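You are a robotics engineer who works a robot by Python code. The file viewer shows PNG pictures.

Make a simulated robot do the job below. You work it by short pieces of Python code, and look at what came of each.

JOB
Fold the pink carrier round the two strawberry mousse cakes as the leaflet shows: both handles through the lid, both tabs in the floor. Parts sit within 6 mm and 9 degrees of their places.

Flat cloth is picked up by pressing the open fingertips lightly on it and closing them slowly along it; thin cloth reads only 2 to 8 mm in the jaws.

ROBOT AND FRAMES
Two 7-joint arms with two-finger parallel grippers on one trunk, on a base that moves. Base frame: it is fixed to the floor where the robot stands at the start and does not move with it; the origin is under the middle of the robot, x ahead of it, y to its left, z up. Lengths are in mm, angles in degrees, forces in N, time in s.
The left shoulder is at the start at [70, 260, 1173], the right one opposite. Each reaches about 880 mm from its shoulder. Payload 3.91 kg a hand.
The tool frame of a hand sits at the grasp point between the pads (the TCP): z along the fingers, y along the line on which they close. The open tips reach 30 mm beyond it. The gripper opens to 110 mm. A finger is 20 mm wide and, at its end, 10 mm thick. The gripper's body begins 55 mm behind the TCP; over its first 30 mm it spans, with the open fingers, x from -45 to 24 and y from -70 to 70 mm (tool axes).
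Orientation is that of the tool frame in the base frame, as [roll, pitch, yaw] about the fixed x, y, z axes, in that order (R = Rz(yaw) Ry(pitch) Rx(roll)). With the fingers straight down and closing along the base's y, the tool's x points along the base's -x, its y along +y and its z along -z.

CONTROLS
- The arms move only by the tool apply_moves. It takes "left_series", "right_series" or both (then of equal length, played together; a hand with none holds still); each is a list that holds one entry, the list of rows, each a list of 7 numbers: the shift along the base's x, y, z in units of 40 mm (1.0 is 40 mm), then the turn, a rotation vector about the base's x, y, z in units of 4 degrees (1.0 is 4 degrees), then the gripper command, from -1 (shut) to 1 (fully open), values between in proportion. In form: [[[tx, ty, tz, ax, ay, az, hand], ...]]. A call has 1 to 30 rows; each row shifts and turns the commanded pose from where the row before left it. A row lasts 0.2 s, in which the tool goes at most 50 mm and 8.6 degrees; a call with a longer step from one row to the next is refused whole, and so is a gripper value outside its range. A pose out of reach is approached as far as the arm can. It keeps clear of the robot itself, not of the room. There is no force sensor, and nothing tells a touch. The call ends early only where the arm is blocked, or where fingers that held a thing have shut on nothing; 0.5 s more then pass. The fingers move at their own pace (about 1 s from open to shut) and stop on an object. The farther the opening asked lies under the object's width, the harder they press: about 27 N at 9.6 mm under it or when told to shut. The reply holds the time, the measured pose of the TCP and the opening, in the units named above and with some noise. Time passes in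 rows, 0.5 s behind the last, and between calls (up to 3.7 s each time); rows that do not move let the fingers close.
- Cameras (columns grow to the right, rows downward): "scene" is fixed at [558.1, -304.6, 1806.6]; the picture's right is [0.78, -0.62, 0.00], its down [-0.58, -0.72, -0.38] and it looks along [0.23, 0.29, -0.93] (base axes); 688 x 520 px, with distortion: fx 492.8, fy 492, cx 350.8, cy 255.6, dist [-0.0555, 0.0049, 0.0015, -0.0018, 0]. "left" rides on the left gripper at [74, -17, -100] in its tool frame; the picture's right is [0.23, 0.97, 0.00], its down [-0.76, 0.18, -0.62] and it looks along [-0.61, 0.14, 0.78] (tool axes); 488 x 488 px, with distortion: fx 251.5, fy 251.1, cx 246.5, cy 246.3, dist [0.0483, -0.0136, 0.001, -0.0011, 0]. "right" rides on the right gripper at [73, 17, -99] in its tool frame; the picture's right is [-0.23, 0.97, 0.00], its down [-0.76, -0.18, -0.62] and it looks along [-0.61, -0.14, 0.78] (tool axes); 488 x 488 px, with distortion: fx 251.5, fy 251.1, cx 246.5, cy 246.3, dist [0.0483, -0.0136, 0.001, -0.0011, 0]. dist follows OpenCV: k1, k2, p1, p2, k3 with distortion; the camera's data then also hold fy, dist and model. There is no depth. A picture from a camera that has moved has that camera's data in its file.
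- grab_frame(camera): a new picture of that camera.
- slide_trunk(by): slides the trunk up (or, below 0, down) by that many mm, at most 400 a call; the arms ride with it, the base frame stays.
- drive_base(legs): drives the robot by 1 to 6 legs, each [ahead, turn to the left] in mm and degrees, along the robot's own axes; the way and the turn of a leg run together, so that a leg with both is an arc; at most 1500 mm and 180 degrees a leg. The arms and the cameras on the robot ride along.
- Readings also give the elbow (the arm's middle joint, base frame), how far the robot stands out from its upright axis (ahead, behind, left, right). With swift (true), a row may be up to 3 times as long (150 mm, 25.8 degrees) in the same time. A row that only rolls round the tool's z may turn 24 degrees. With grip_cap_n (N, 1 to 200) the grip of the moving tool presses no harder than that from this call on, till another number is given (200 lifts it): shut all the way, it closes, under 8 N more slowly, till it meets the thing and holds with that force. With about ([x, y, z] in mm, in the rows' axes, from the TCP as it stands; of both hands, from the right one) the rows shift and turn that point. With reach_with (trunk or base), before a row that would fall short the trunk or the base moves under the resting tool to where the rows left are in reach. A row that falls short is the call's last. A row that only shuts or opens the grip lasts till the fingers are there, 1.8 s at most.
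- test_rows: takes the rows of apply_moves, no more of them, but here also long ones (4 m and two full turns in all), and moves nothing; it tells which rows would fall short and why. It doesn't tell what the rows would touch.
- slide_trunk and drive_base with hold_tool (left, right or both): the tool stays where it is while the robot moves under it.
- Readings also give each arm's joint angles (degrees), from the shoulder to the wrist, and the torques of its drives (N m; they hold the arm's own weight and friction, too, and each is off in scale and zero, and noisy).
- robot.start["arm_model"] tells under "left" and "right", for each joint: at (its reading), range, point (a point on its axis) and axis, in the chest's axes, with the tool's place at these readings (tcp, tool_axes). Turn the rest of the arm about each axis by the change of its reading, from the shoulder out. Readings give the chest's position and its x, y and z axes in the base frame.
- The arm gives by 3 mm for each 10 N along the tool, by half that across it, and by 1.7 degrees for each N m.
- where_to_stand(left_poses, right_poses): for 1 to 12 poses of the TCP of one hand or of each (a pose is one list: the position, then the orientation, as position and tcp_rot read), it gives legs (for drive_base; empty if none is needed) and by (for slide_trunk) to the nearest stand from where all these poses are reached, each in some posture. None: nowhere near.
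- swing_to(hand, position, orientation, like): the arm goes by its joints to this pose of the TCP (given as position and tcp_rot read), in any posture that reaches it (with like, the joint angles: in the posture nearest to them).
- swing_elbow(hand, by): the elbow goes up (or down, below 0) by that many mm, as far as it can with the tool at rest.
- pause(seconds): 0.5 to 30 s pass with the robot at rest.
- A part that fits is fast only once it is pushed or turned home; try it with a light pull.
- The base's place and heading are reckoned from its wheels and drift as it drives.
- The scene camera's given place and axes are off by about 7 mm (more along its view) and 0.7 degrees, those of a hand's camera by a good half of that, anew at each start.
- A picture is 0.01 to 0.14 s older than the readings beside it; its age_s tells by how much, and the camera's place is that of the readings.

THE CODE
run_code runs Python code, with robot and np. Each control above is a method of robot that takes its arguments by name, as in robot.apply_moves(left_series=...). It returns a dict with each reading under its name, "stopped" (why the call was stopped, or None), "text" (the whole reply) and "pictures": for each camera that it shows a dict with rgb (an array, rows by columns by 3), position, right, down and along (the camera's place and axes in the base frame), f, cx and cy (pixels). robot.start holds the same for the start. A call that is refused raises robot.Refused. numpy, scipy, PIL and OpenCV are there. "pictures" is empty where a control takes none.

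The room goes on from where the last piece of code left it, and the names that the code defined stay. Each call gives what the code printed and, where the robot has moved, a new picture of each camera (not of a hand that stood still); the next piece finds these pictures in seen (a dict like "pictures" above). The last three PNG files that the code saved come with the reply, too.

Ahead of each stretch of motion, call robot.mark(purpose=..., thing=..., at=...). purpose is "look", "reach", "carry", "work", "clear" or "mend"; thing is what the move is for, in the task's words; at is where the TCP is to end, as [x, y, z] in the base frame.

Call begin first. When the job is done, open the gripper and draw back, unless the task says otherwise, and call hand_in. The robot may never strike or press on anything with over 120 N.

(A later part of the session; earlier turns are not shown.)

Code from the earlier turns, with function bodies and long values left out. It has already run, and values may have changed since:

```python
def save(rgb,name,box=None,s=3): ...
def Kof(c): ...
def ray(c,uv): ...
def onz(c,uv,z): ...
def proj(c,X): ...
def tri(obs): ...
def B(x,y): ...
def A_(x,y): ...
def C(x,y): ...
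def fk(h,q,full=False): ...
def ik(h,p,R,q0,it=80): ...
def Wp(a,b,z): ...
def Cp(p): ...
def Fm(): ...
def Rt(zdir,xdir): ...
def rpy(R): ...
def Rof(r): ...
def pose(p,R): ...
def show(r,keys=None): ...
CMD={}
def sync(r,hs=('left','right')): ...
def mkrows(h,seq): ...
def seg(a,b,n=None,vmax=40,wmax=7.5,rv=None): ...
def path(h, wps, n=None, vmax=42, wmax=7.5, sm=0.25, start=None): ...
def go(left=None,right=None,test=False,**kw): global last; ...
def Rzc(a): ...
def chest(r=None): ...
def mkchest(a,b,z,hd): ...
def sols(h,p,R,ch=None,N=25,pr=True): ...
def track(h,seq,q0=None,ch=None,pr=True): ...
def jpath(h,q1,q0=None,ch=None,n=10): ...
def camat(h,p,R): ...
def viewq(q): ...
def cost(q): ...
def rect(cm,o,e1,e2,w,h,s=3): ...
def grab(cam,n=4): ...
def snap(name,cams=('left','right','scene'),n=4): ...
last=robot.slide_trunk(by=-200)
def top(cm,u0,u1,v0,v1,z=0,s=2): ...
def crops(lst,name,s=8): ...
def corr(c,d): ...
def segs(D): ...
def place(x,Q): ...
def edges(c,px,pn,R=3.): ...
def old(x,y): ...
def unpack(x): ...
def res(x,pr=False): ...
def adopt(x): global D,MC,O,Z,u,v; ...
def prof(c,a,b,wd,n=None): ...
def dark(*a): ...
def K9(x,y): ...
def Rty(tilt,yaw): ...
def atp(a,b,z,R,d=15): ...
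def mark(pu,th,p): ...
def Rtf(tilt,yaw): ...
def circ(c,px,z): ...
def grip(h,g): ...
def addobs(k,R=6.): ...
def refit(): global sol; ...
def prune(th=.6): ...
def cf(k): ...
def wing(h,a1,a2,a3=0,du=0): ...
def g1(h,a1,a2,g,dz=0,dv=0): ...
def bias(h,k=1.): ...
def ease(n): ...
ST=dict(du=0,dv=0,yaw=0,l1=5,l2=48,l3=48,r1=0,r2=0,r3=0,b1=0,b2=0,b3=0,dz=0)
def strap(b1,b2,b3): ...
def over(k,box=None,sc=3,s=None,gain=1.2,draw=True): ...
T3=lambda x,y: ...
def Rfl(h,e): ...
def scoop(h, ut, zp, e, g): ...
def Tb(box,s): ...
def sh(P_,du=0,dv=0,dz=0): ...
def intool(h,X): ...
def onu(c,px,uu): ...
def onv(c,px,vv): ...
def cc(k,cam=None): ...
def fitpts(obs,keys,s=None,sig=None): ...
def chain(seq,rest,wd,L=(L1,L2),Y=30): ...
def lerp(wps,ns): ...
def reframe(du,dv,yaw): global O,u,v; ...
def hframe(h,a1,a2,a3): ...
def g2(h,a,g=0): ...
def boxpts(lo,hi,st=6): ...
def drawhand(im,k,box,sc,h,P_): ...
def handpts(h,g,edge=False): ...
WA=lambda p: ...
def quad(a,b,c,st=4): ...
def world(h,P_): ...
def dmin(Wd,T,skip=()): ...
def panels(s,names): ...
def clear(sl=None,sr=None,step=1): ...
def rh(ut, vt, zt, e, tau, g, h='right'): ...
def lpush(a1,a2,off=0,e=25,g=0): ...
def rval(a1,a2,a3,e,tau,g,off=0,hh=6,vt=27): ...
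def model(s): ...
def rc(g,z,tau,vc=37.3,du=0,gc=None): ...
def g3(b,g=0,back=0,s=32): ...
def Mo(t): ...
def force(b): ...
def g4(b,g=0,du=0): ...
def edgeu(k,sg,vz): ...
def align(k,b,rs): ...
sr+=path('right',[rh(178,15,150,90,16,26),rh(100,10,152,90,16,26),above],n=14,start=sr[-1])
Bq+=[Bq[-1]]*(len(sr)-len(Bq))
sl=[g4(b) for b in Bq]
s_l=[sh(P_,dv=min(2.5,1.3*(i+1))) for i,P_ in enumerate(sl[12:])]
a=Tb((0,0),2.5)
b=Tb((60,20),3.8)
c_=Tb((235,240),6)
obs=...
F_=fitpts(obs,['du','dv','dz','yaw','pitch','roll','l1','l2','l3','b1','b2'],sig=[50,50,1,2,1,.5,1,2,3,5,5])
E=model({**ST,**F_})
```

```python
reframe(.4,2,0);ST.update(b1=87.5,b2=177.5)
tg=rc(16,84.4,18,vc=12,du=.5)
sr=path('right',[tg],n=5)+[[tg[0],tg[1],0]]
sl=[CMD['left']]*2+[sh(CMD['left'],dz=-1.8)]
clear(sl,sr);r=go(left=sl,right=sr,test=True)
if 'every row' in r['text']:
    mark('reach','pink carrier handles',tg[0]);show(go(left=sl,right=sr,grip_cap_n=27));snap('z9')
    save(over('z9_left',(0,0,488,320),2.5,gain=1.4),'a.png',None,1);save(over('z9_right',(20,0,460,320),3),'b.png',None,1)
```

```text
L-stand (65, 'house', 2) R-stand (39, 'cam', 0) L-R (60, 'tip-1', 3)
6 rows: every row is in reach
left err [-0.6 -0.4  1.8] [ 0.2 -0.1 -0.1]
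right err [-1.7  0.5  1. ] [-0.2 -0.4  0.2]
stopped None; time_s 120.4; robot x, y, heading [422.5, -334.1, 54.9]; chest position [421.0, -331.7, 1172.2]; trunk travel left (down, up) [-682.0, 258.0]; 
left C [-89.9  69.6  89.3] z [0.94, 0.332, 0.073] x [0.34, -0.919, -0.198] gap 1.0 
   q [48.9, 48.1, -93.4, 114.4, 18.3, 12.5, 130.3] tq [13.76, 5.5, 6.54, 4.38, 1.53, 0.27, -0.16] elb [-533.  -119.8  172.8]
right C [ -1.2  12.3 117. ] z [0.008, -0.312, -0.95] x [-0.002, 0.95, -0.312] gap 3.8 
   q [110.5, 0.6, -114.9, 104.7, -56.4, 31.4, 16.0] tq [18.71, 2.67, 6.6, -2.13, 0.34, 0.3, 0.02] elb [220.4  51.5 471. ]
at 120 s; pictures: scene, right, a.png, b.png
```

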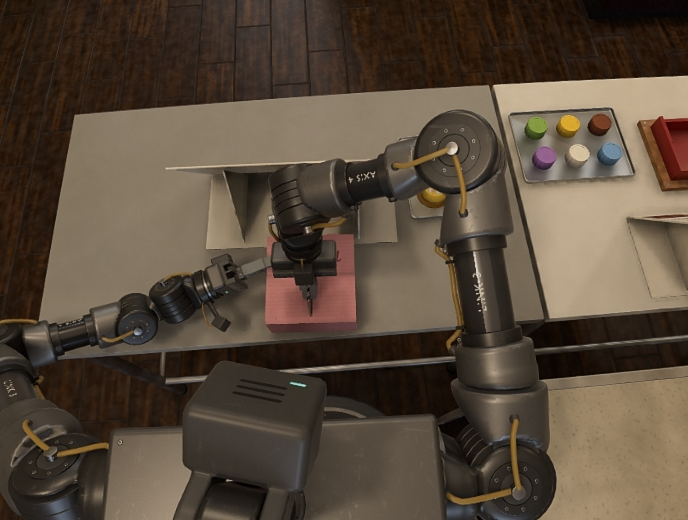

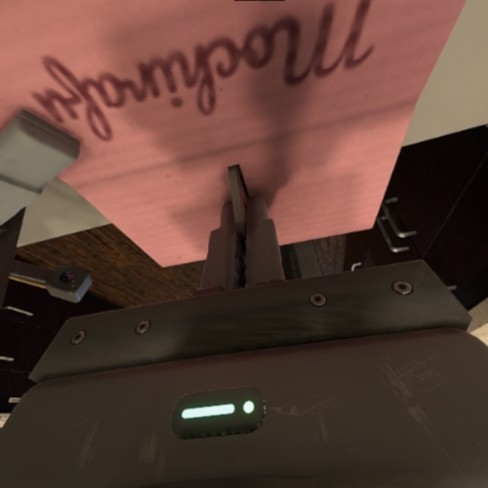

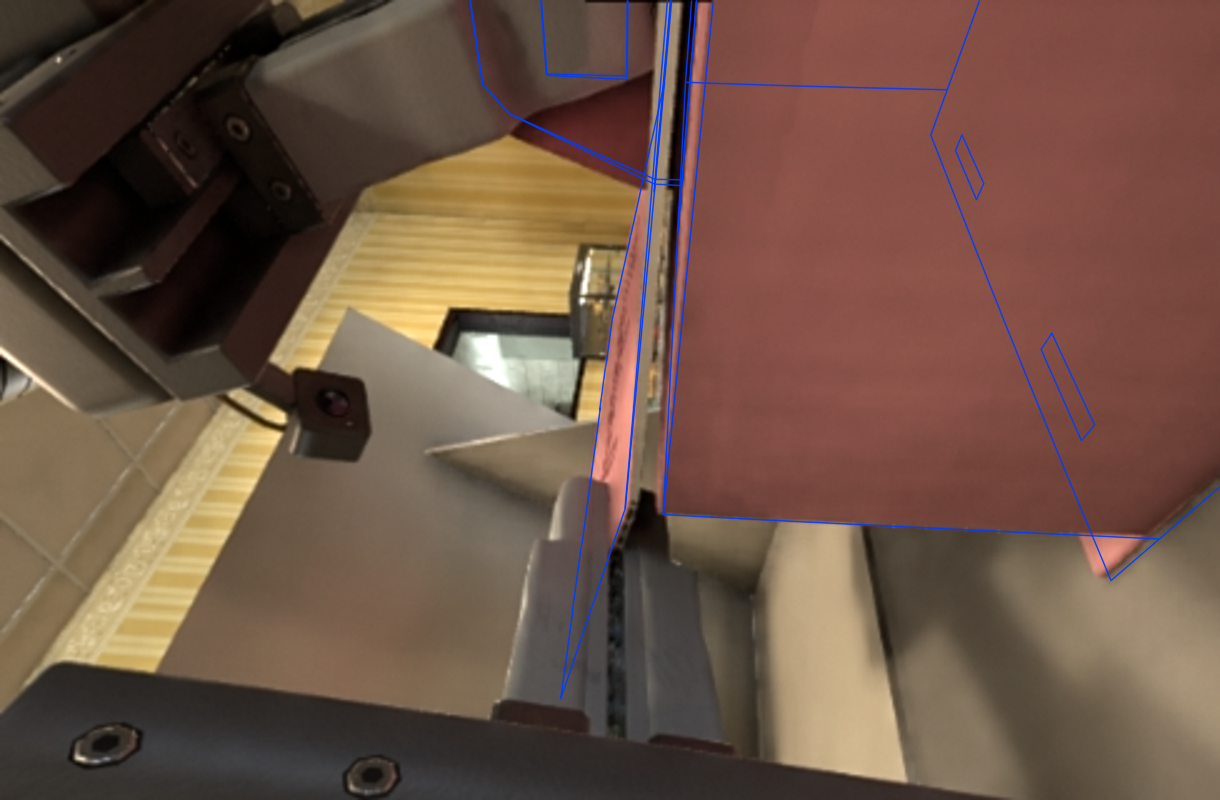

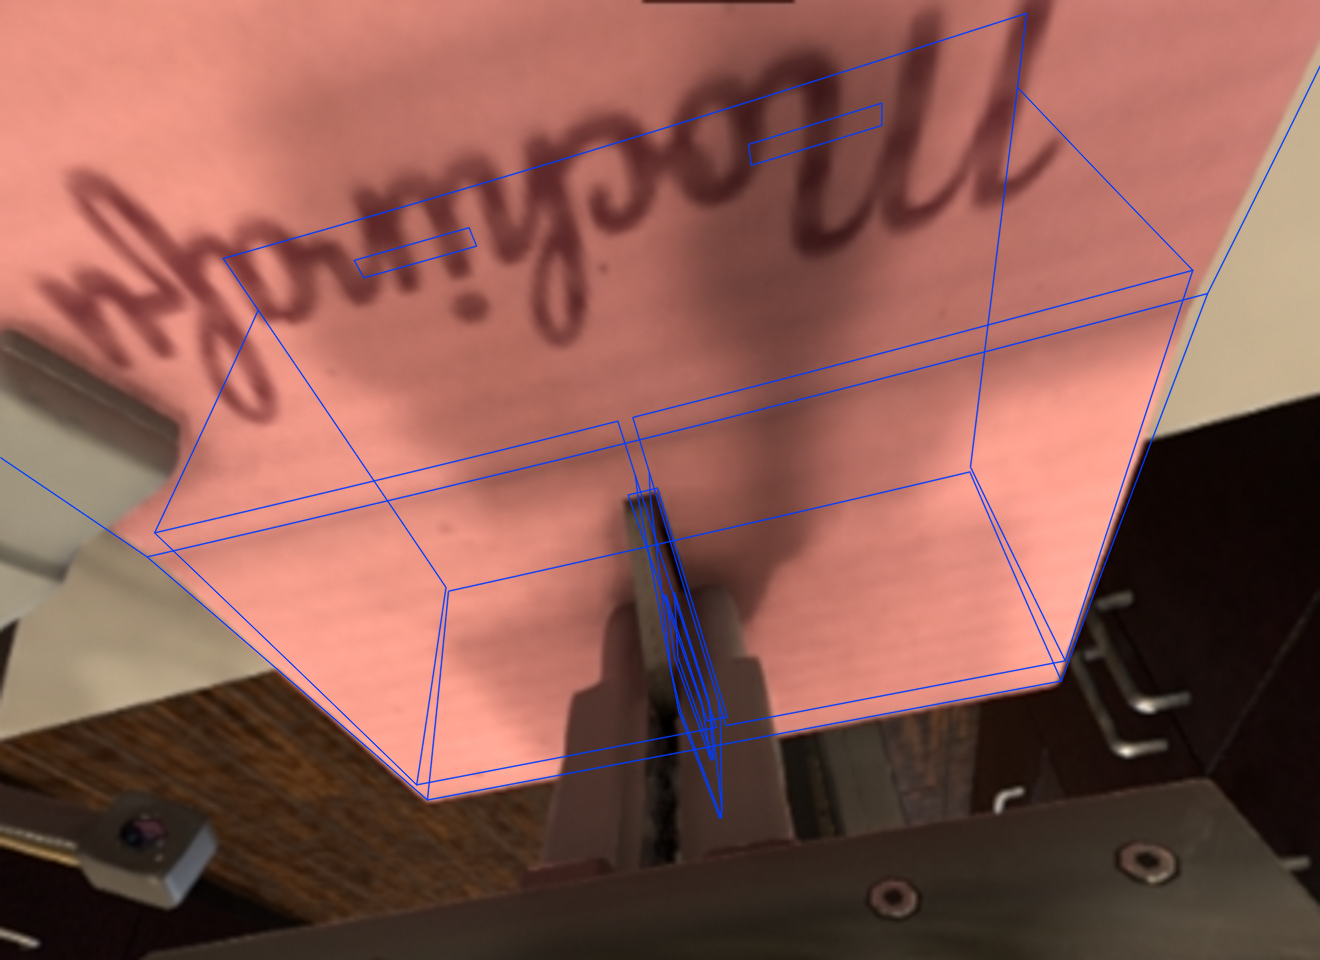

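```python
import inspect
print(ST)
for h in ('left','right'):
    print(h, Cp(CMD[h][0]), CMD[h][2])
print(last['text'])
```

```text
{'du': 0, 'dv': 0, 'yaw': 0, 'l1': 89.5, 'l2': 180, 'l3': 92, 'r1': 89.5, 'r2': 180, 'r3': 92, 'b1': 87.5, 'b2': 177.5, 'b3': 168, 'dz': 0, 'pitch': 0, 'roll': 0}
left [-89.3  70.   87.5] 0
right [  0.5  11.8 116. ] 0
time_s: 120.4
left_position: [622.7, 82.6, 909.1]
left_tcp_rot: [-85.7, 11.4, -106.0]
left_finger_gap: 1.0
left_joint angles: [48.9, 48.1, -93.4, 114.4, 18.3, 12.5, 130.3]
left_joint torques: [13.76, 5.5, 6.54, 4.38, 1.53, 0.27, -0.16]
left_elbow: [153.5, 192.4, 992.6]
right_position: [660.2, -16.1, 936.8]
right_tcp_rot: [179.6, 18.2, 53.8]
right_finger_gap: 3.8
right_joint angles: [110.5, 0.6, -114.9, 104.7, -56.4, 31.4, 16.0]
right_joint torques: [18.71, 2.67, 6.6, -2.13, 0.34, 0.3, 0.02]
right_elbow: [862.0, -115.7, 1290.8]
left joints allow a turn about the tool's z of: [310.0, -40.0]
right joints allow a turn about the tool's z of: [160.0, -200.0]
trunk travel left (down, up): [-682.0, 258.0]
robot x, y, heading: [422.5, -334.1, 54.9]
stands out: [527.0, 284.0, 589.0, 327.0]
chest position: [421.0, -331.7, 1172.2]
chest axes: [[0.5756, 0.8177, 0.0], [-0.8177, 0.5756, -0.0002], [-0.0001, 0.0001, 1.0]]
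at 120 s; pictures: none, as the robot has not moved
```

```python
snap('s7')
save(over('s7_left',(0,0,488,488),2,draw=False),'a.png',None,1)
save(over('s7_right',(0,0,488,488),2,draw=False),'b.png',None,1)
c=cc('s7_scene');print(proj(c,Wp(0,0,50)))
save(over('s7_scene',(130,130,390,390),4,draw=False),'c.png',None,1)
```

```text
[[311.4 301.5]]
at 120 s; pictures: a.png, b.png, c.png
```

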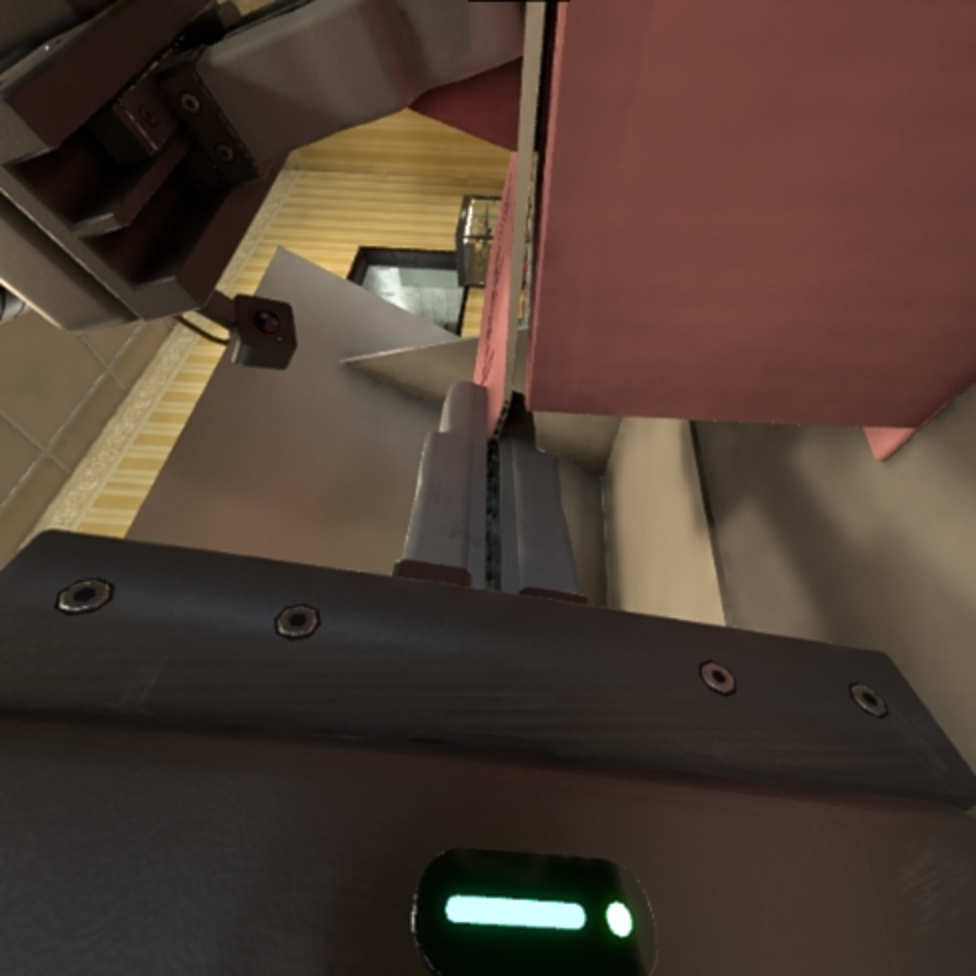

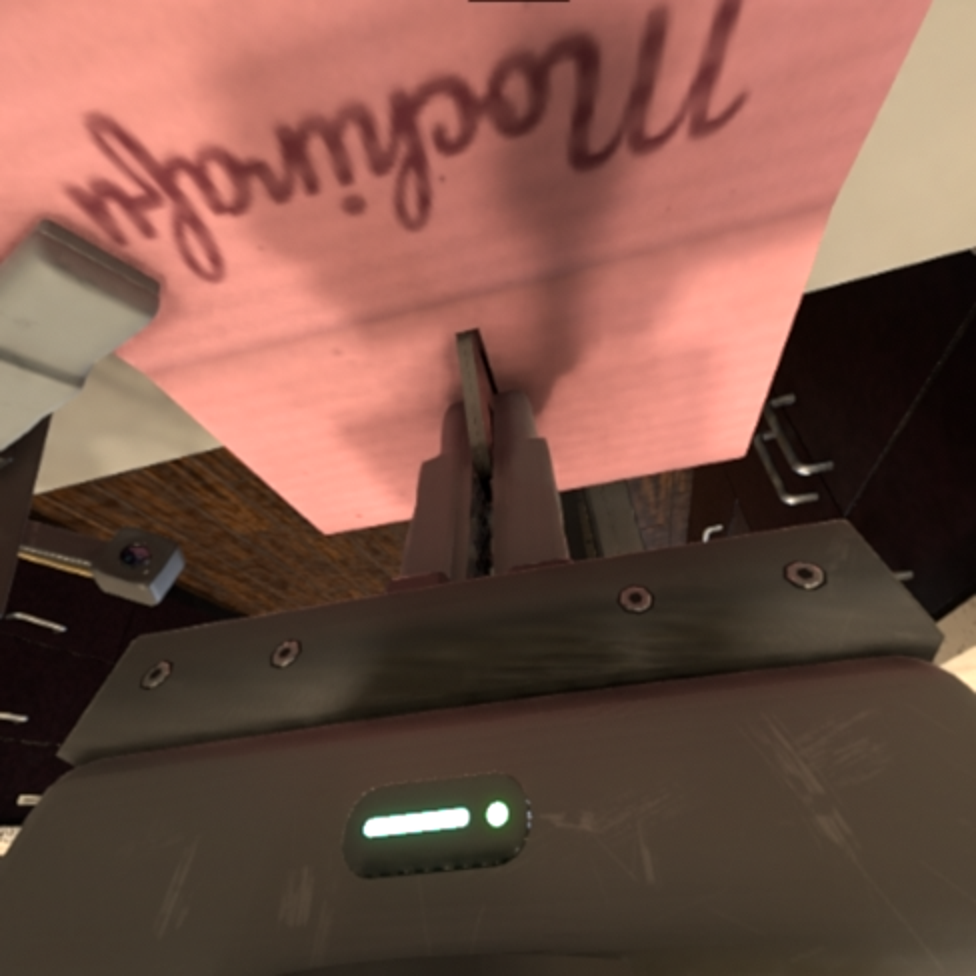

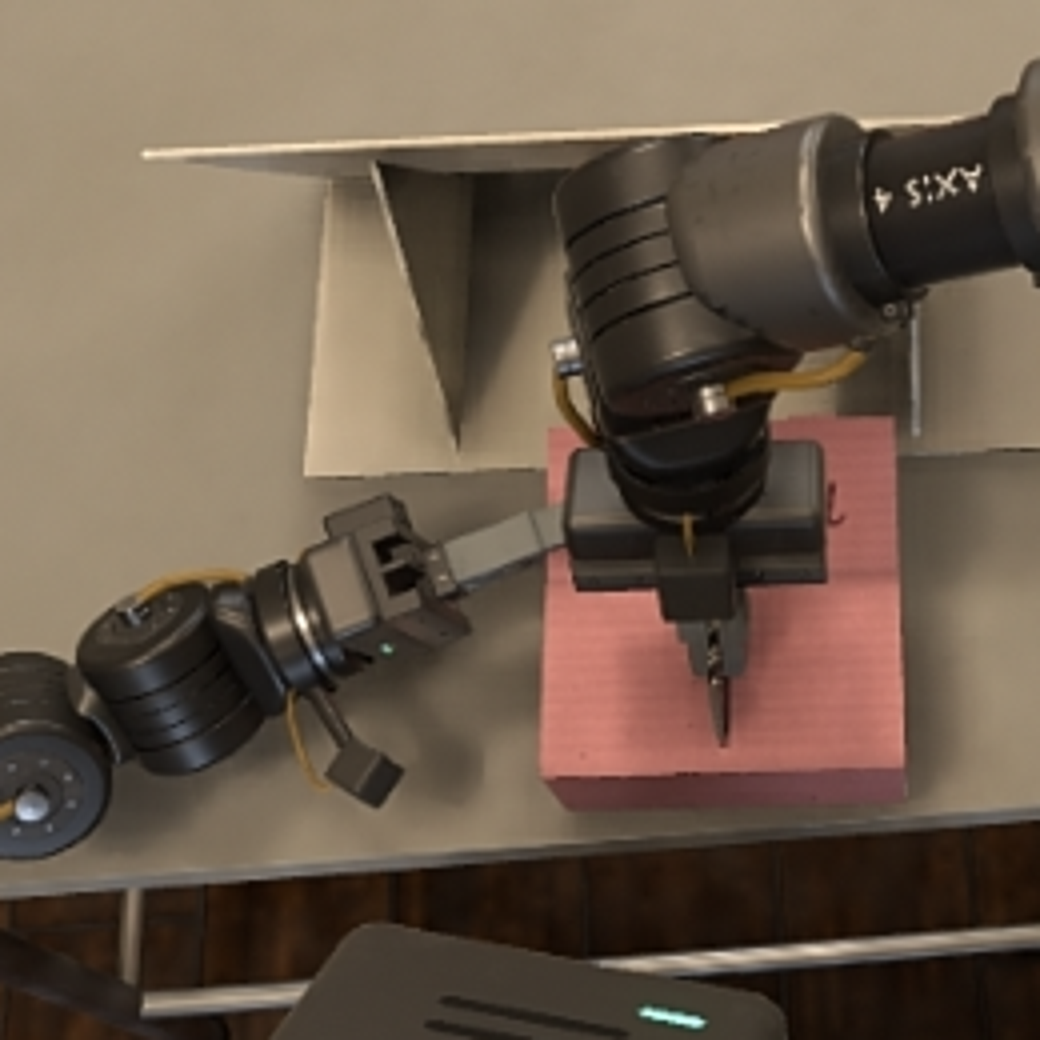

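```python
def Rp(el,yaw):
    e,y=np.radians([el,yaw]);return Rt([np.cos(e)*np.cos(y),-np.cos(e)*np.sin(y),-np.sin(e)],[0,-1,0])
def pf(b3,vc,zc,s,ut,el,yaw,off=0,g=0):
    # closed left fingertips on the outer face of the front wall; crease at (vc,zc)
    b=np.radians(b3);e=np.array([0,-np.cos(b),np.sin(b)]);n=np.array([0,-np.sin(b),-np.cos(b)])
    R=Rp(el,yaw);Rw=Fm().T@R
    h=max(-n@(Rw@np.array([a*10,c*10.5,0])) for a in(-1,1) for c in(-1,1))+1+off
    T=np.array([ut,vc,zc])+s*e+h*n
    return [Wp(*T)-30*R[:,2],R,g]
print(strap(87.3,177.5,168)[:4])
L0=[CMD['left'][0],CMD['left'][1],16.]
zt=L0[1][:,2]
w1=[L0[0]-42*zt,L0[1],16.]
Pa=pf(168,45.4,84.5,55,-45,35,0,off=10)
Rm=seg(w1,Pa,2)[0][1]
w2=[Wp(-100,88,118)-30*Rm[:,2],Rm,6.]
s1=path('left',[w1,w2,Pa],start=L0,vmax=22,sm=.15)
arc=[pf(*x) for x in lerp([(168,45.4,84.5,55,-45,35,0,10),(170,45.4,84.5,55,-45,35,0,0),(250,46,83,55,-35,35,16,0)],[1,9])]
for s in s1+arc: print(Cp(s[0]+30*s[1][:,2]).round(1),round(s[2],1))
track('left',s1+arc+[pf(270,48,82,55,-35,35,18)])
clear(s1+arc+[pf(270,48,82,55,-35,35,18)])
T_=panels(ST,['front','lid','lwall'])
print([dmin(world('left',s),T_) for s in s1])
for b,s in zip(np.linspace(170,250,10),arc):
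    print(round(b),dmin(world('left',s),panels({**ST,'b3':b},['front','lid','lwall']),skip=('tip',)),end=';')
go(left=s1+arc,test=True)
```

```text
(array([  0. , -47.6,   0.7]), array([  0. , -51.4,  80.5]), array([ 0. , 45.4, 84.7]), array([  0. , 122.6, 101.1]))
[-71.1  76.5  88.9] 16.0
[-90.9  69.4  87.4] 16.0
[-100.2   69.8   91.9] 14.3
[-99.8  77.3 102.3] 11.0
[-99.8  84.5 112.8] 7.6
[-90.5  89.2 117.7] 5.0
[-72.   91.5 117.2] 3.0
[-53.9  93.7 117. ] 1.0
[-45.   94.7 117. ] -0.0
[-45.   97.6 105.1] 0
[-43.9 100.3  95.3] 0
[-42.8 101.5  87.2] 0
[-41.7 101.6  79.4] 0
[-40.6 100.7  71.4] 0
[-39.4  98.5  63.3] 0
[-38.3  95.   55.5] 0
[-37.2  90.1  48.1] 0
[-36.1  84.   41.3] 0
[-35.   76.7  35.6] 0
[-99.  66.  87.] [ 48.  50. -94. 115.  19.  13. 130.] e 0 elb [-540. -124.  173.] j5 [-345.  -36.   79.]
[-119.   59.   85.] [ 48.  52. -94. 115.  19.  16. 130.] e 0 elb [-554. -137.  180.] j5 [-363.  -45.   80.]
[-129.   60.   92.] [ 51.  55. -94. 117.  15.  15. 132.] e 0 elb [-564. -137.  198.] j5 [-375.  -38.  101.]
[-129.   69.  105.] [ 58.  56. -94. 119.   6.  12. 138.] e 0 elb [-568. -124.  226.] j5 [-379.  -15.  142.]
[-128.   78.  119.] [ 66.  56. -94. 119.  -4.  11. 144.] e 0 elb [-568. -109.  253.] j5 [-377.    8.  184.]
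[-118.   84.  128.] [ 72.  53. -94. 119. -12.  10. 150.] e 0 elb [-558.  -87.  274.] j5 [-363.   31.  220.]
[-99.  89. 130.] [ 78.  49. -95. 117. -20.   9. 156.] e 0 elb [-537.  -58.  292.] j5 [-335.   52.  249.]
[-79.  93. 133.] [ 83.  43. -96. 115. -27.   9. 161.] e 0 elb [-511.  -30.  312.] j5 [-303.   72.  277.]
[-70.  95. 134.] [ 85.  40. -96. 113. -31.  10. 163.] e 0 elb [-496.  -17.  322.] j5 [-285.   81.  290.]
[-70.  98. 122.] [ 84.  40. -97. 112. -30.  10. 162.] e 0 elb [-494.  -16.  315.] j5 [-285.   84.  279.]
[-68. 101. 113.] [ 83.  39. -97. 110. -30.  13. 160.] e 0 elb [-489.  -13.  311.] j5 [-283.   91.  270.]
[-67. 103. 104.] [ 83.  38. -98. 108. -30.  15. 159.] e 0 elb [-484.  -10.  307.] j5 [-281.   98.  263.]
[-66. 104.  97.] [ 82.  37. -98. 106. -30.  17. 158.] e 0 elb [-479.   -7.  304.] j5 [-278.  103.  256.]
[-65. 104.  89.] [ 82.  36. -99. 104. -31.  18. 157.] e 0 elb [-474.   -4.  301.] j5 [-276.  108.  249.]
[-64. 102.  81.] [ 81.  36. -99. 103. -31.  20. 156.] e 0 elb [-470.   -2.  297.] j5 [-273.  111.  242.]
[-62. 100.  73.] [  81.   35. -100.  102.  -31.   21.  155.] e 0 elb [-466.   -0.  294.] j5 [-270.  114.  235.]
[-61.  95.  65.] [  80.   34. -100.  101.  -31.   23.  155.] e 0 elb [-462.    1.  291.] j5 [-267.  115.  229.]
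[-60.  90.  59.] [  80.   34. -101.  100.  -31.   23.  154.] e 0 elb [-459.    3.  288.] j5 [-264.  115.  223.]
[-59.  83.  53.] [  79.   33. -101.  100.  -32.   24.  153.] e 0 elb [-456.    4.  285.] j5 [-261.  115.  218.]
[-58.  66.  44.] [  79.   33. -102.  102.  -32.   24.  153.] e 0 elb [-457.    2.  280.] j5 [-259.  106.  209.]
L-stand (28, 'side', 16) R-stand (70, 'cam', 0) L-R (24, 'house', 8)
[(6, 'tip-1'), (6, 'tip-1'), (13, 'tip1'), (13, 'tip1'), (17, 'tip1'), (15, 'tip1'), (11, 'tip1'), (11, 'tip1'), (11, 'tip1')]
170 (10, 'fin1');179 (10, 'fin1');188 (10, 'fin1');197 (10, 'fin1');206 (9, 'fin1');214 (9, 'fin1');223 (9, 'fin1');232 (9, 'fin1');241 (9, 'fin1');250 (8, 'fin1');19 rows: every row is in reach
at 120 s; pictures: scene
```

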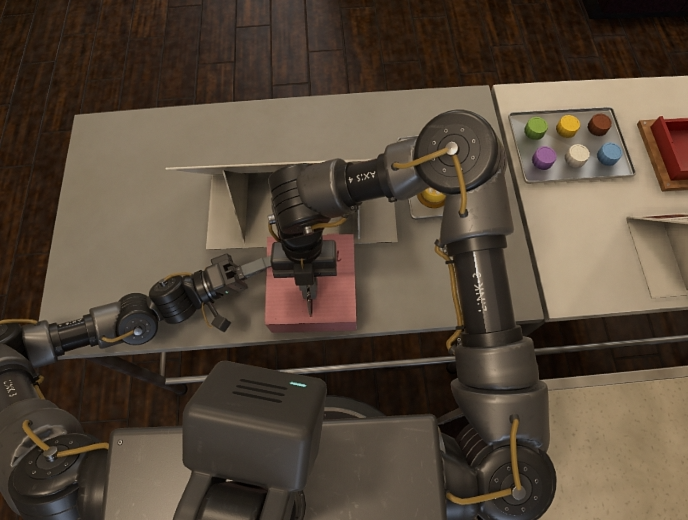

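```python
mark('clear','front wall of the pink carrier',w1[0])
r=go(left=grip('left',16.));show(r)
snap('s7a',('left','right'))
save(over('s7a_left',(100,0,488,330),2.5),'a.png',None,1)
save(over('s7a_right',(0,0,488,330),2),'b.png',None,1)
```

```text
left err [-0.7 -0.5  1.5] [ 0.2 -0.1 -0.1]
stopped None; time_s 121.2; robot x, y, heading [422.5, -334.1, 54.9]; chest position [421.0, -331.6, 1172.2]; trunk travel left (down, up) [-682.0, 258.0]; 
left C [-90.   69.5  89. ] z [0.94, 0.332, 0.073] x [0.34, -0.919, -0.198] gap 16.2 
   q [48.9, 48.1, -93.4, 114.4, 18.3, 12.5, 130.3] tq [15.09, 5.36, 6.99, 4.79, 1.92, 0.4, 0.01] elb [-533.  -119.8  172.8]
right C [ -1.2  12.3 117. ] z [0.008, -0.312, -0.95] x [-0.002, 0.95, -0.312] gap 3.5 
   q [110.5, 0.6, -114.8, 104.7, -56.4, 31.4, 16.0] tq [18.8, 2.54, 6.47, -2.32, 0.24, 0.29, 0.02] elb [220.4  51.5 471. ]
at 121 s; pictures: scene, left, a.png, b.png
```

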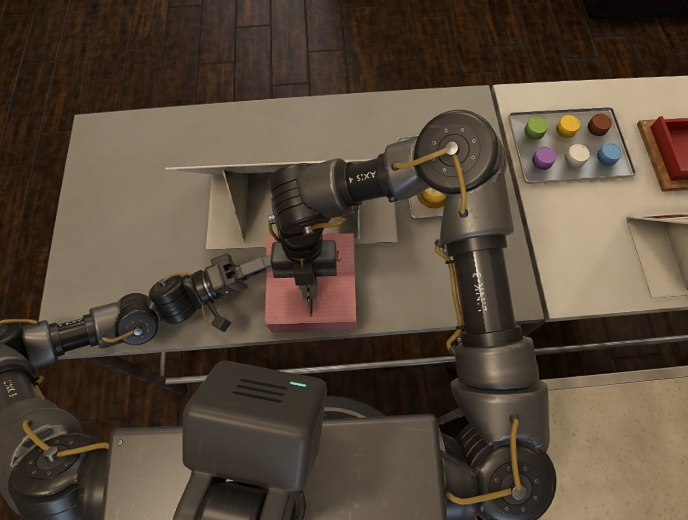

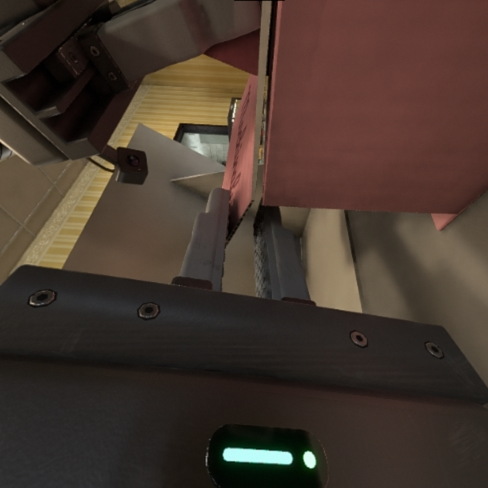

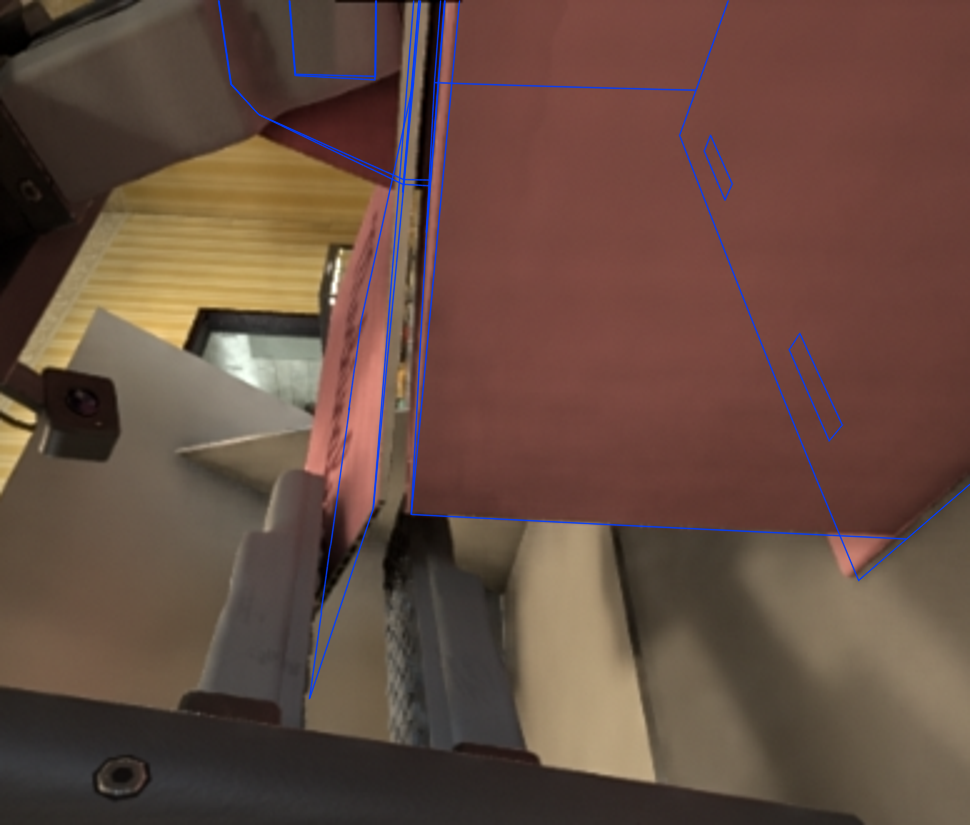

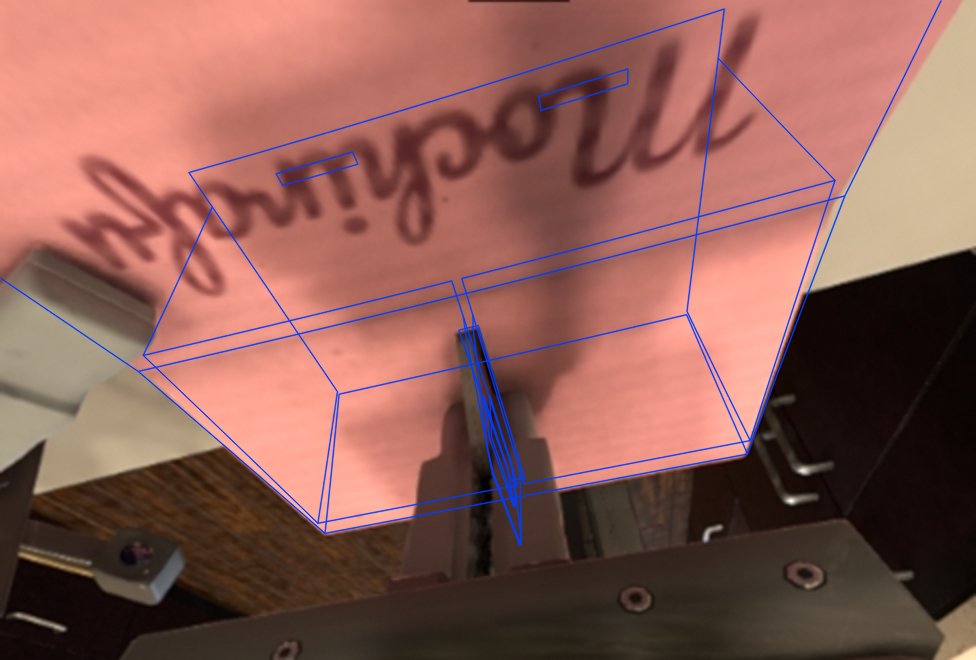

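```python
S={**ST,'b3':158}
save(over('s7a_left',(180,40,330,290),4,s=S),'a.png',None,1)
save(over('s7a_right',(0,0,488,330),2,s=S),'b.png',None,1)
```

```text
at 121 s; pictures: a.png, b.png
```

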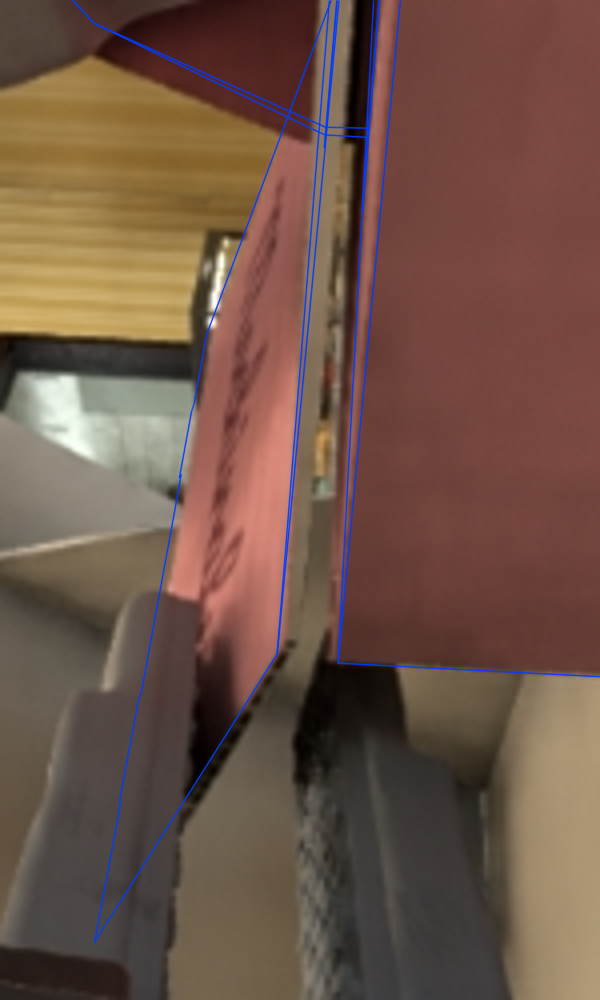

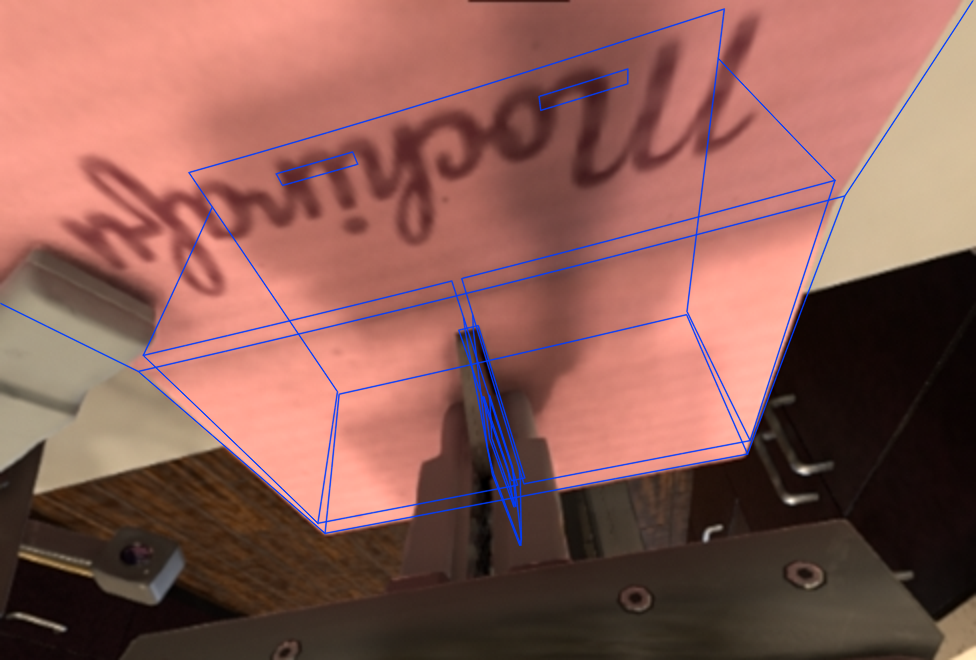

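```python
Pa=pf(158,45.4,84.5,52,-45,32,0,off=8)
Rm=seg(w1,Pa,2)[0][1]
w1=[L0[0]-45*zt,L0[1],16.]
w2=[Wp(-102,81,123)-30*Rm[:,2],Rm,0.]
s1=path('left',[w1,w2],vmax=22,sm=.15)
for i,s in enumerate(s1): s[2]=16. if i<3 else 0.
T_=panels({**ST,'b3':161},['front','lid','lwall'])
for s in s1: print(Cp(s[0]+30*s[1][:,2]).round(1),s[2],dmin(world('left',s),T_))
clear(s1)
mark('reach','outer face of the front wall of the pink carrier',Pa[0])
r=go(left=s1);show(r)
snap('s7b',('left','right'))
S={**ST,'b3':161}
save(over('s7b_left',(100,0,488,330),2.5,s=S),'a.png',None,1)
save(over('s7b_right',(0,0,488,330),2,s=S),'b.png',None,1)
```

```text
[-71.   76.5  88.9] 16.0 (1, 'tip-1')
[-90.8  69.4  87.4] 16.0 (4, 'tip-1')
[-102.9   67.2   91.1] 16.0 (16, 'tip-1')
[-102.3   72.8  103.8] 0.0 (15, 'tip1')
[-102.    78.3  116.6] 0.0 (20, 'tip1')
[-102.   81.  123.] 0.0 (24, 'tip1')
L-stand (68, 'house', 0) R-stand (70, 'cam', 0) L-R (53, 'tip-1', 5)
left err [ 0.3 -1.1  0.8] [0.3 0.1 0.2]
stopped None; time_s 122.8; robot x, y, heading [422.5, -334.1, 54.9]; chest position [421.1, -331.7, 1172.2]; trunk travel left (down, up) [-682.0, 258.0]; 
left C [-130.2   74.3  131.3] z [0.949, 0.191, -0.25] x [0.162, -0.978, -0.132] gap 0.0 
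   q [67.5, 56.6, -92.2, 120.5, -7.9, 10.9, 146.7] tq [15.14, 5.12, 8.37, 2.94, 1.91, 0.26, 0.01] elb [-572.  -110.8  260.7]
right C [ -1.2  12.3 117. ] z [0.005, -0.311, -0.951] x [-0.004, 0.951, -0.311] gap 3.5 
   q [110.5, 0.6, -114.8, 104.7, -56.4, 31.3, 16.0] tq [19.02, 2.78, 6.31, -2.26, 0.19, 0.41, -0.05] elb [220.4  51.5 471. ]
at 123 s; pictures: scene, left, a.png, b.png
```

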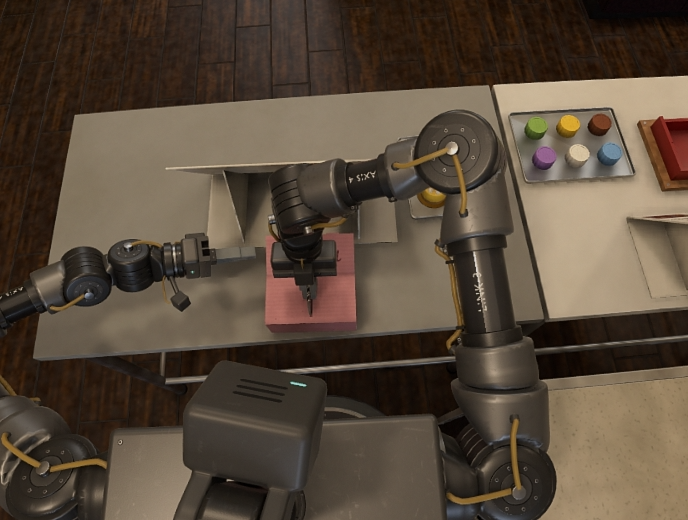

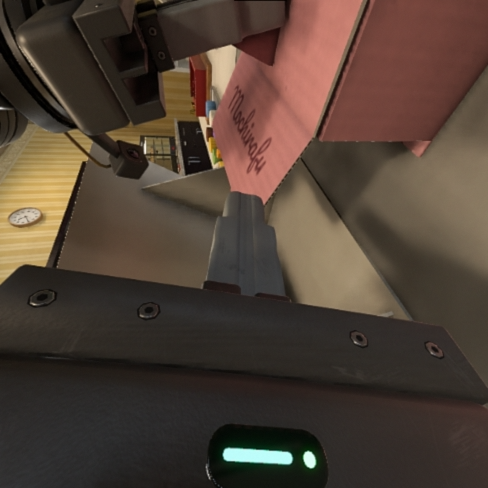

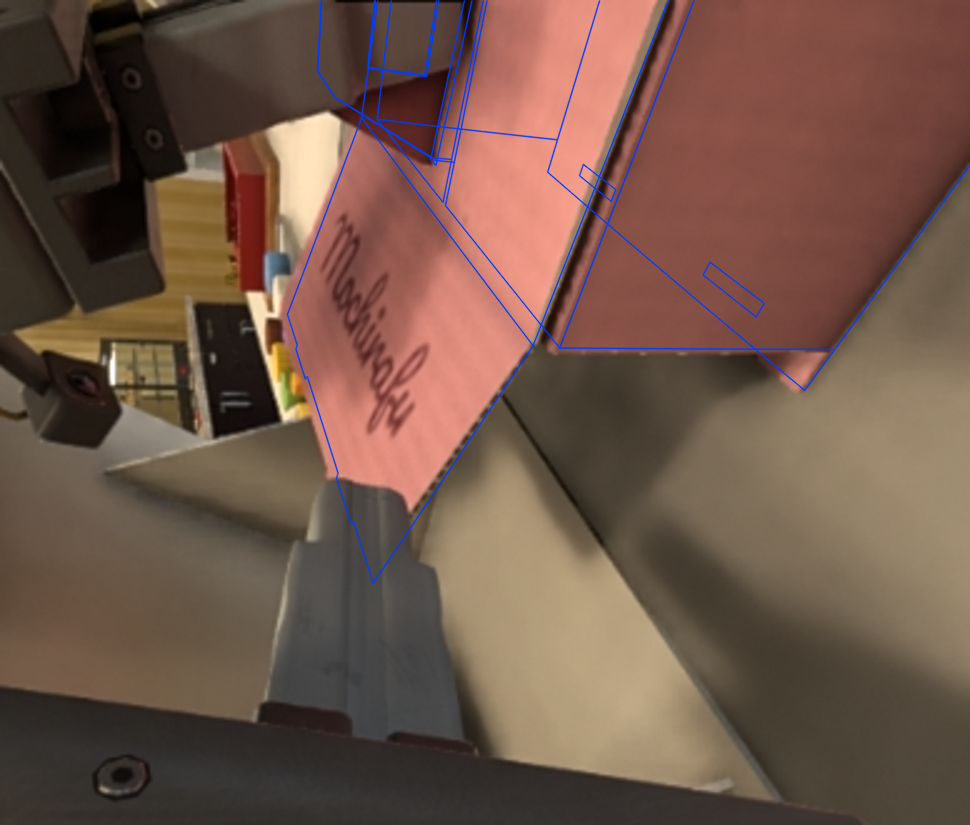

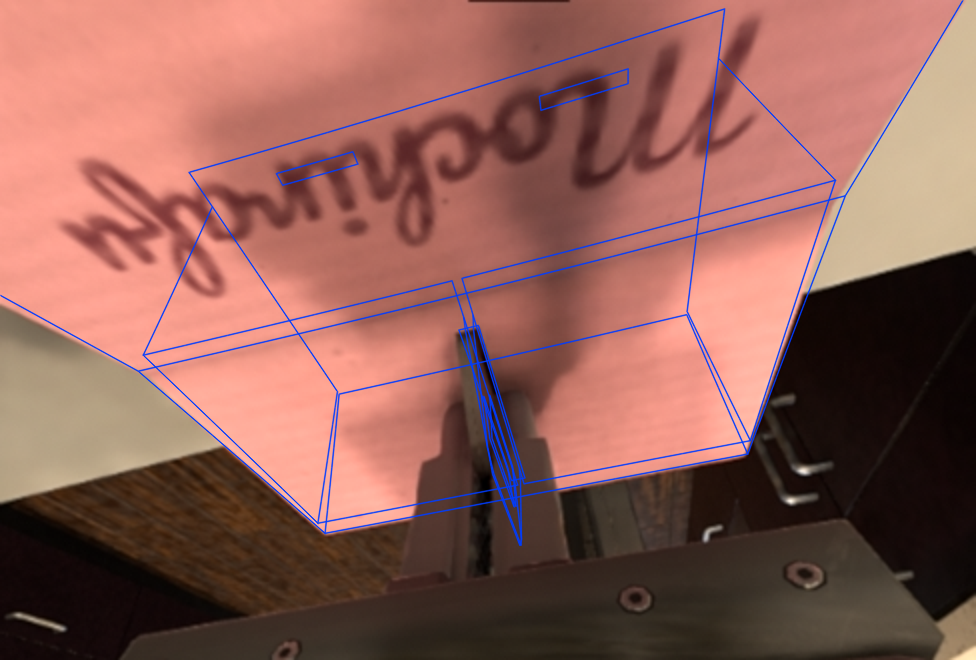

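```python
ST['b3']=160
Pa=pf(160,45.4,84.5,54,-48,30,0,off=4)
s1=path('left',[Pa],vmax=22,wmax=7)
arc=[pf(*x) for x in lerp([(160,45.4,84.5,54,-48,30,0,4),(163,45.4,84.5,54,-46,31,0,0),(238,46,83,54,-38,32,10,0),(244,46,83,54,-38,32,11,0)],[1,8,1])]
T_=panels(ST,['front','lid','lwall'])
print([dmin(world('left',s),T_) for s in s1]);clear(s1+arc)
track('left',(s1+arc)[::3])
t=go(left=s1+arc,test=True)
if 'every row' in t['text']:
    mark('work','fold the front wall of the pink carrier down',arc[-1][0])
    r=go(left=s1+arc);show(r)
    snap('s7c',('left','right'))
    S={**ST,'b3':244}
    save(over('s7c_left',(100,0,488,330),2.5,s=S),'a.png',None,1)
    save(over('s7c_right',(0,0,488,330),2,s=S),'b.png',None,1)
```

```text
[(16, 'tip1'), (8, 'tip1'), (6, 'tip1'), (5, 'tip1')]
L-stand (31, 'side', 11) R-stand (70, 'cam', 0) L-R (32, 'house', 4)
[-121.   78.  131.] [ 70.  54. -92. 120. -12.  11. 149.] e 0 elb [-563.  -96.  267.] j5 [-368.   23.  215.]
[-74.  90. 134.] [ 81.  43. -94. 114. -28.  12. 161.] e 0 elb [-509.  -30.  302.] j5 [-302.   75.  272.]
[-70. 101. 108.] [ 80.  40. -95. 109. -28.  15. 158.] e 0 elb [-494.  -20.  294.] j5 [-292.   92.  253.]
[-66. 102.  84.] [ 78.  38. -97. 104. -29.  19. 155.] e 0 elb [-482.  -13.  284.] j5 [-285.  104.  232.]
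[-63.  91.  60.] [ 77.  36. -98. 102. -29.  21. 152.] e 0 elb [-473.   -9.  273.] j5 [-278.  105.  212.]
14 rows: every row is in reach
left err [ 0.3 -0.4  1.3] [-0.2 -0.3 -0.1]
stopped None; time_s 126.1; robot x, y, heading [422.5, -334.1, 54.9]; chest position [421.0, -331.1, 1173.4]; trunk travel left (down, up) [-682.0, 258.0]; 
left C [-62.7  86.1  57.5] z [0.835, -0.164, -0.525] x [-0.138, -0.986, 0.089] gap 0.0 
   q [76.9, 36.0, -99.8, 101.9, -28.0, 21.9, 152.3] tq [19.6, 1.32, 7.74, 2.11, 1.42, 0.23, -0.02] elb [-471.4   -8.4  273.6]
right C [ -1.1  12.5 116.9] z [0.006, -0.311, -0.951] x [-0.002, 0.951, -0.311] gap 3.5 
   q [110.4, 0.6, -114.9, 104.7, -56.4, 31.2, 15.9] tq [18.67, 2.16, 6.56, -2.25, 0.33, 0.4, -0.01] elb [219.5  51.1 475.4]
at 126 s; pictures: scene, left, a.png, b.png
```

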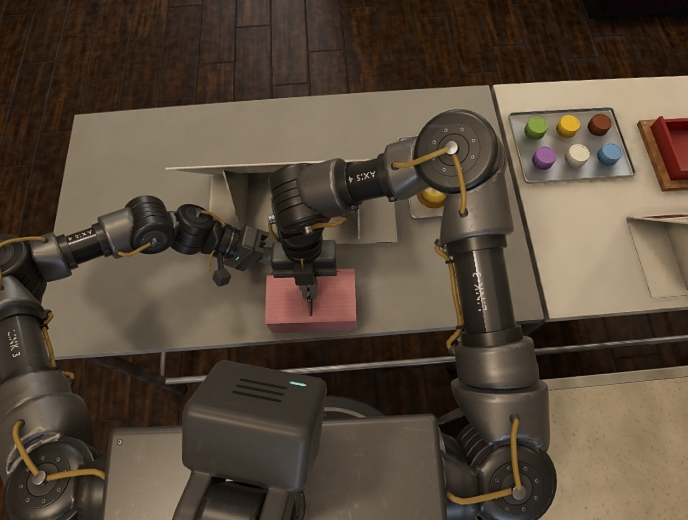

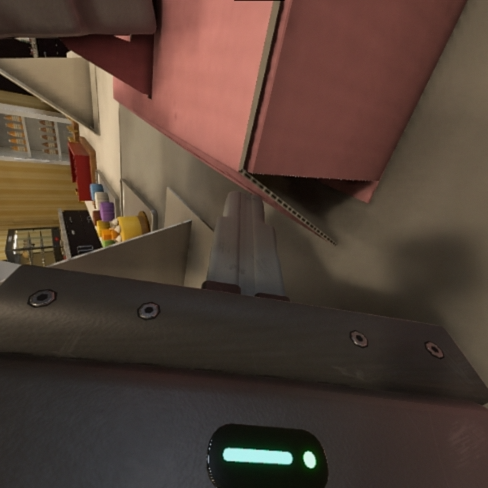

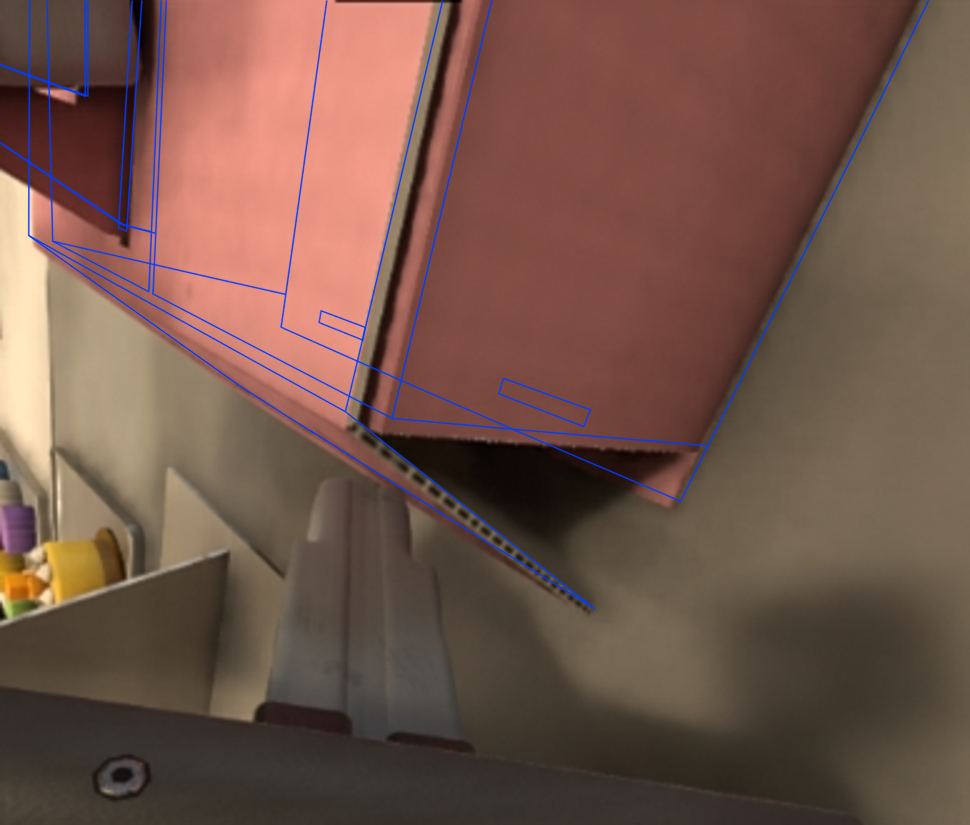

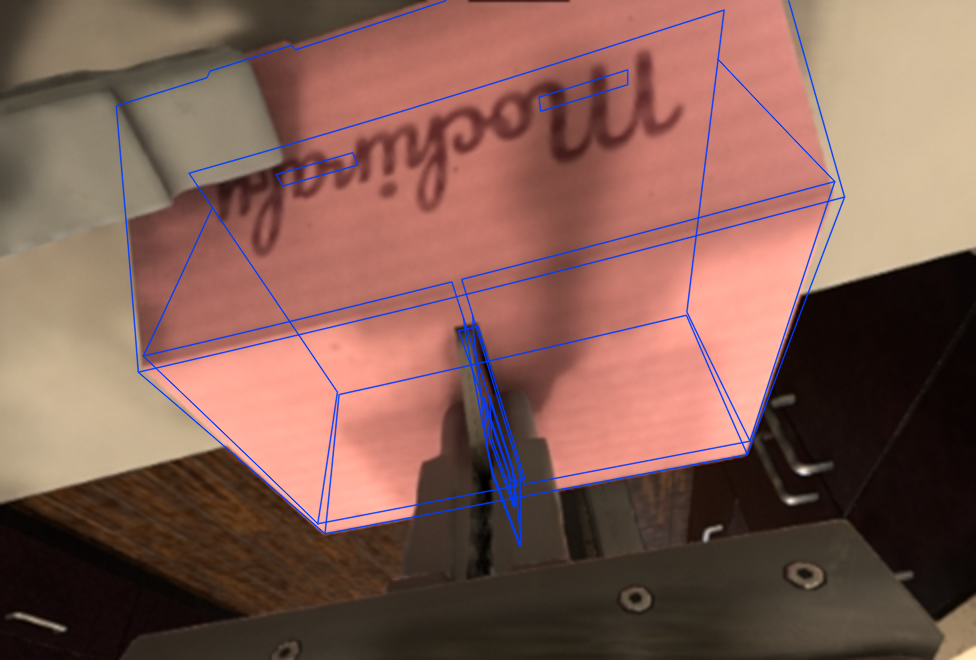

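```python
B=(220,130,400,260)
save(over('s7c_left',B,6,draw=False,gain=1.7),'a.png',None,1)
save(over('s7c_right',(0,0,488,300),2.5,draw=False,gain=1.1),'b.png',None,1)
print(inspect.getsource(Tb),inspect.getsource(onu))
```

```text
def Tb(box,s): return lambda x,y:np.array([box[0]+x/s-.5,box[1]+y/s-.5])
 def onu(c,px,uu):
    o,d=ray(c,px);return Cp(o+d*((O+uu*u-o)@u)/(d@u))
at 126 s; pictures: a.png, b.png
```

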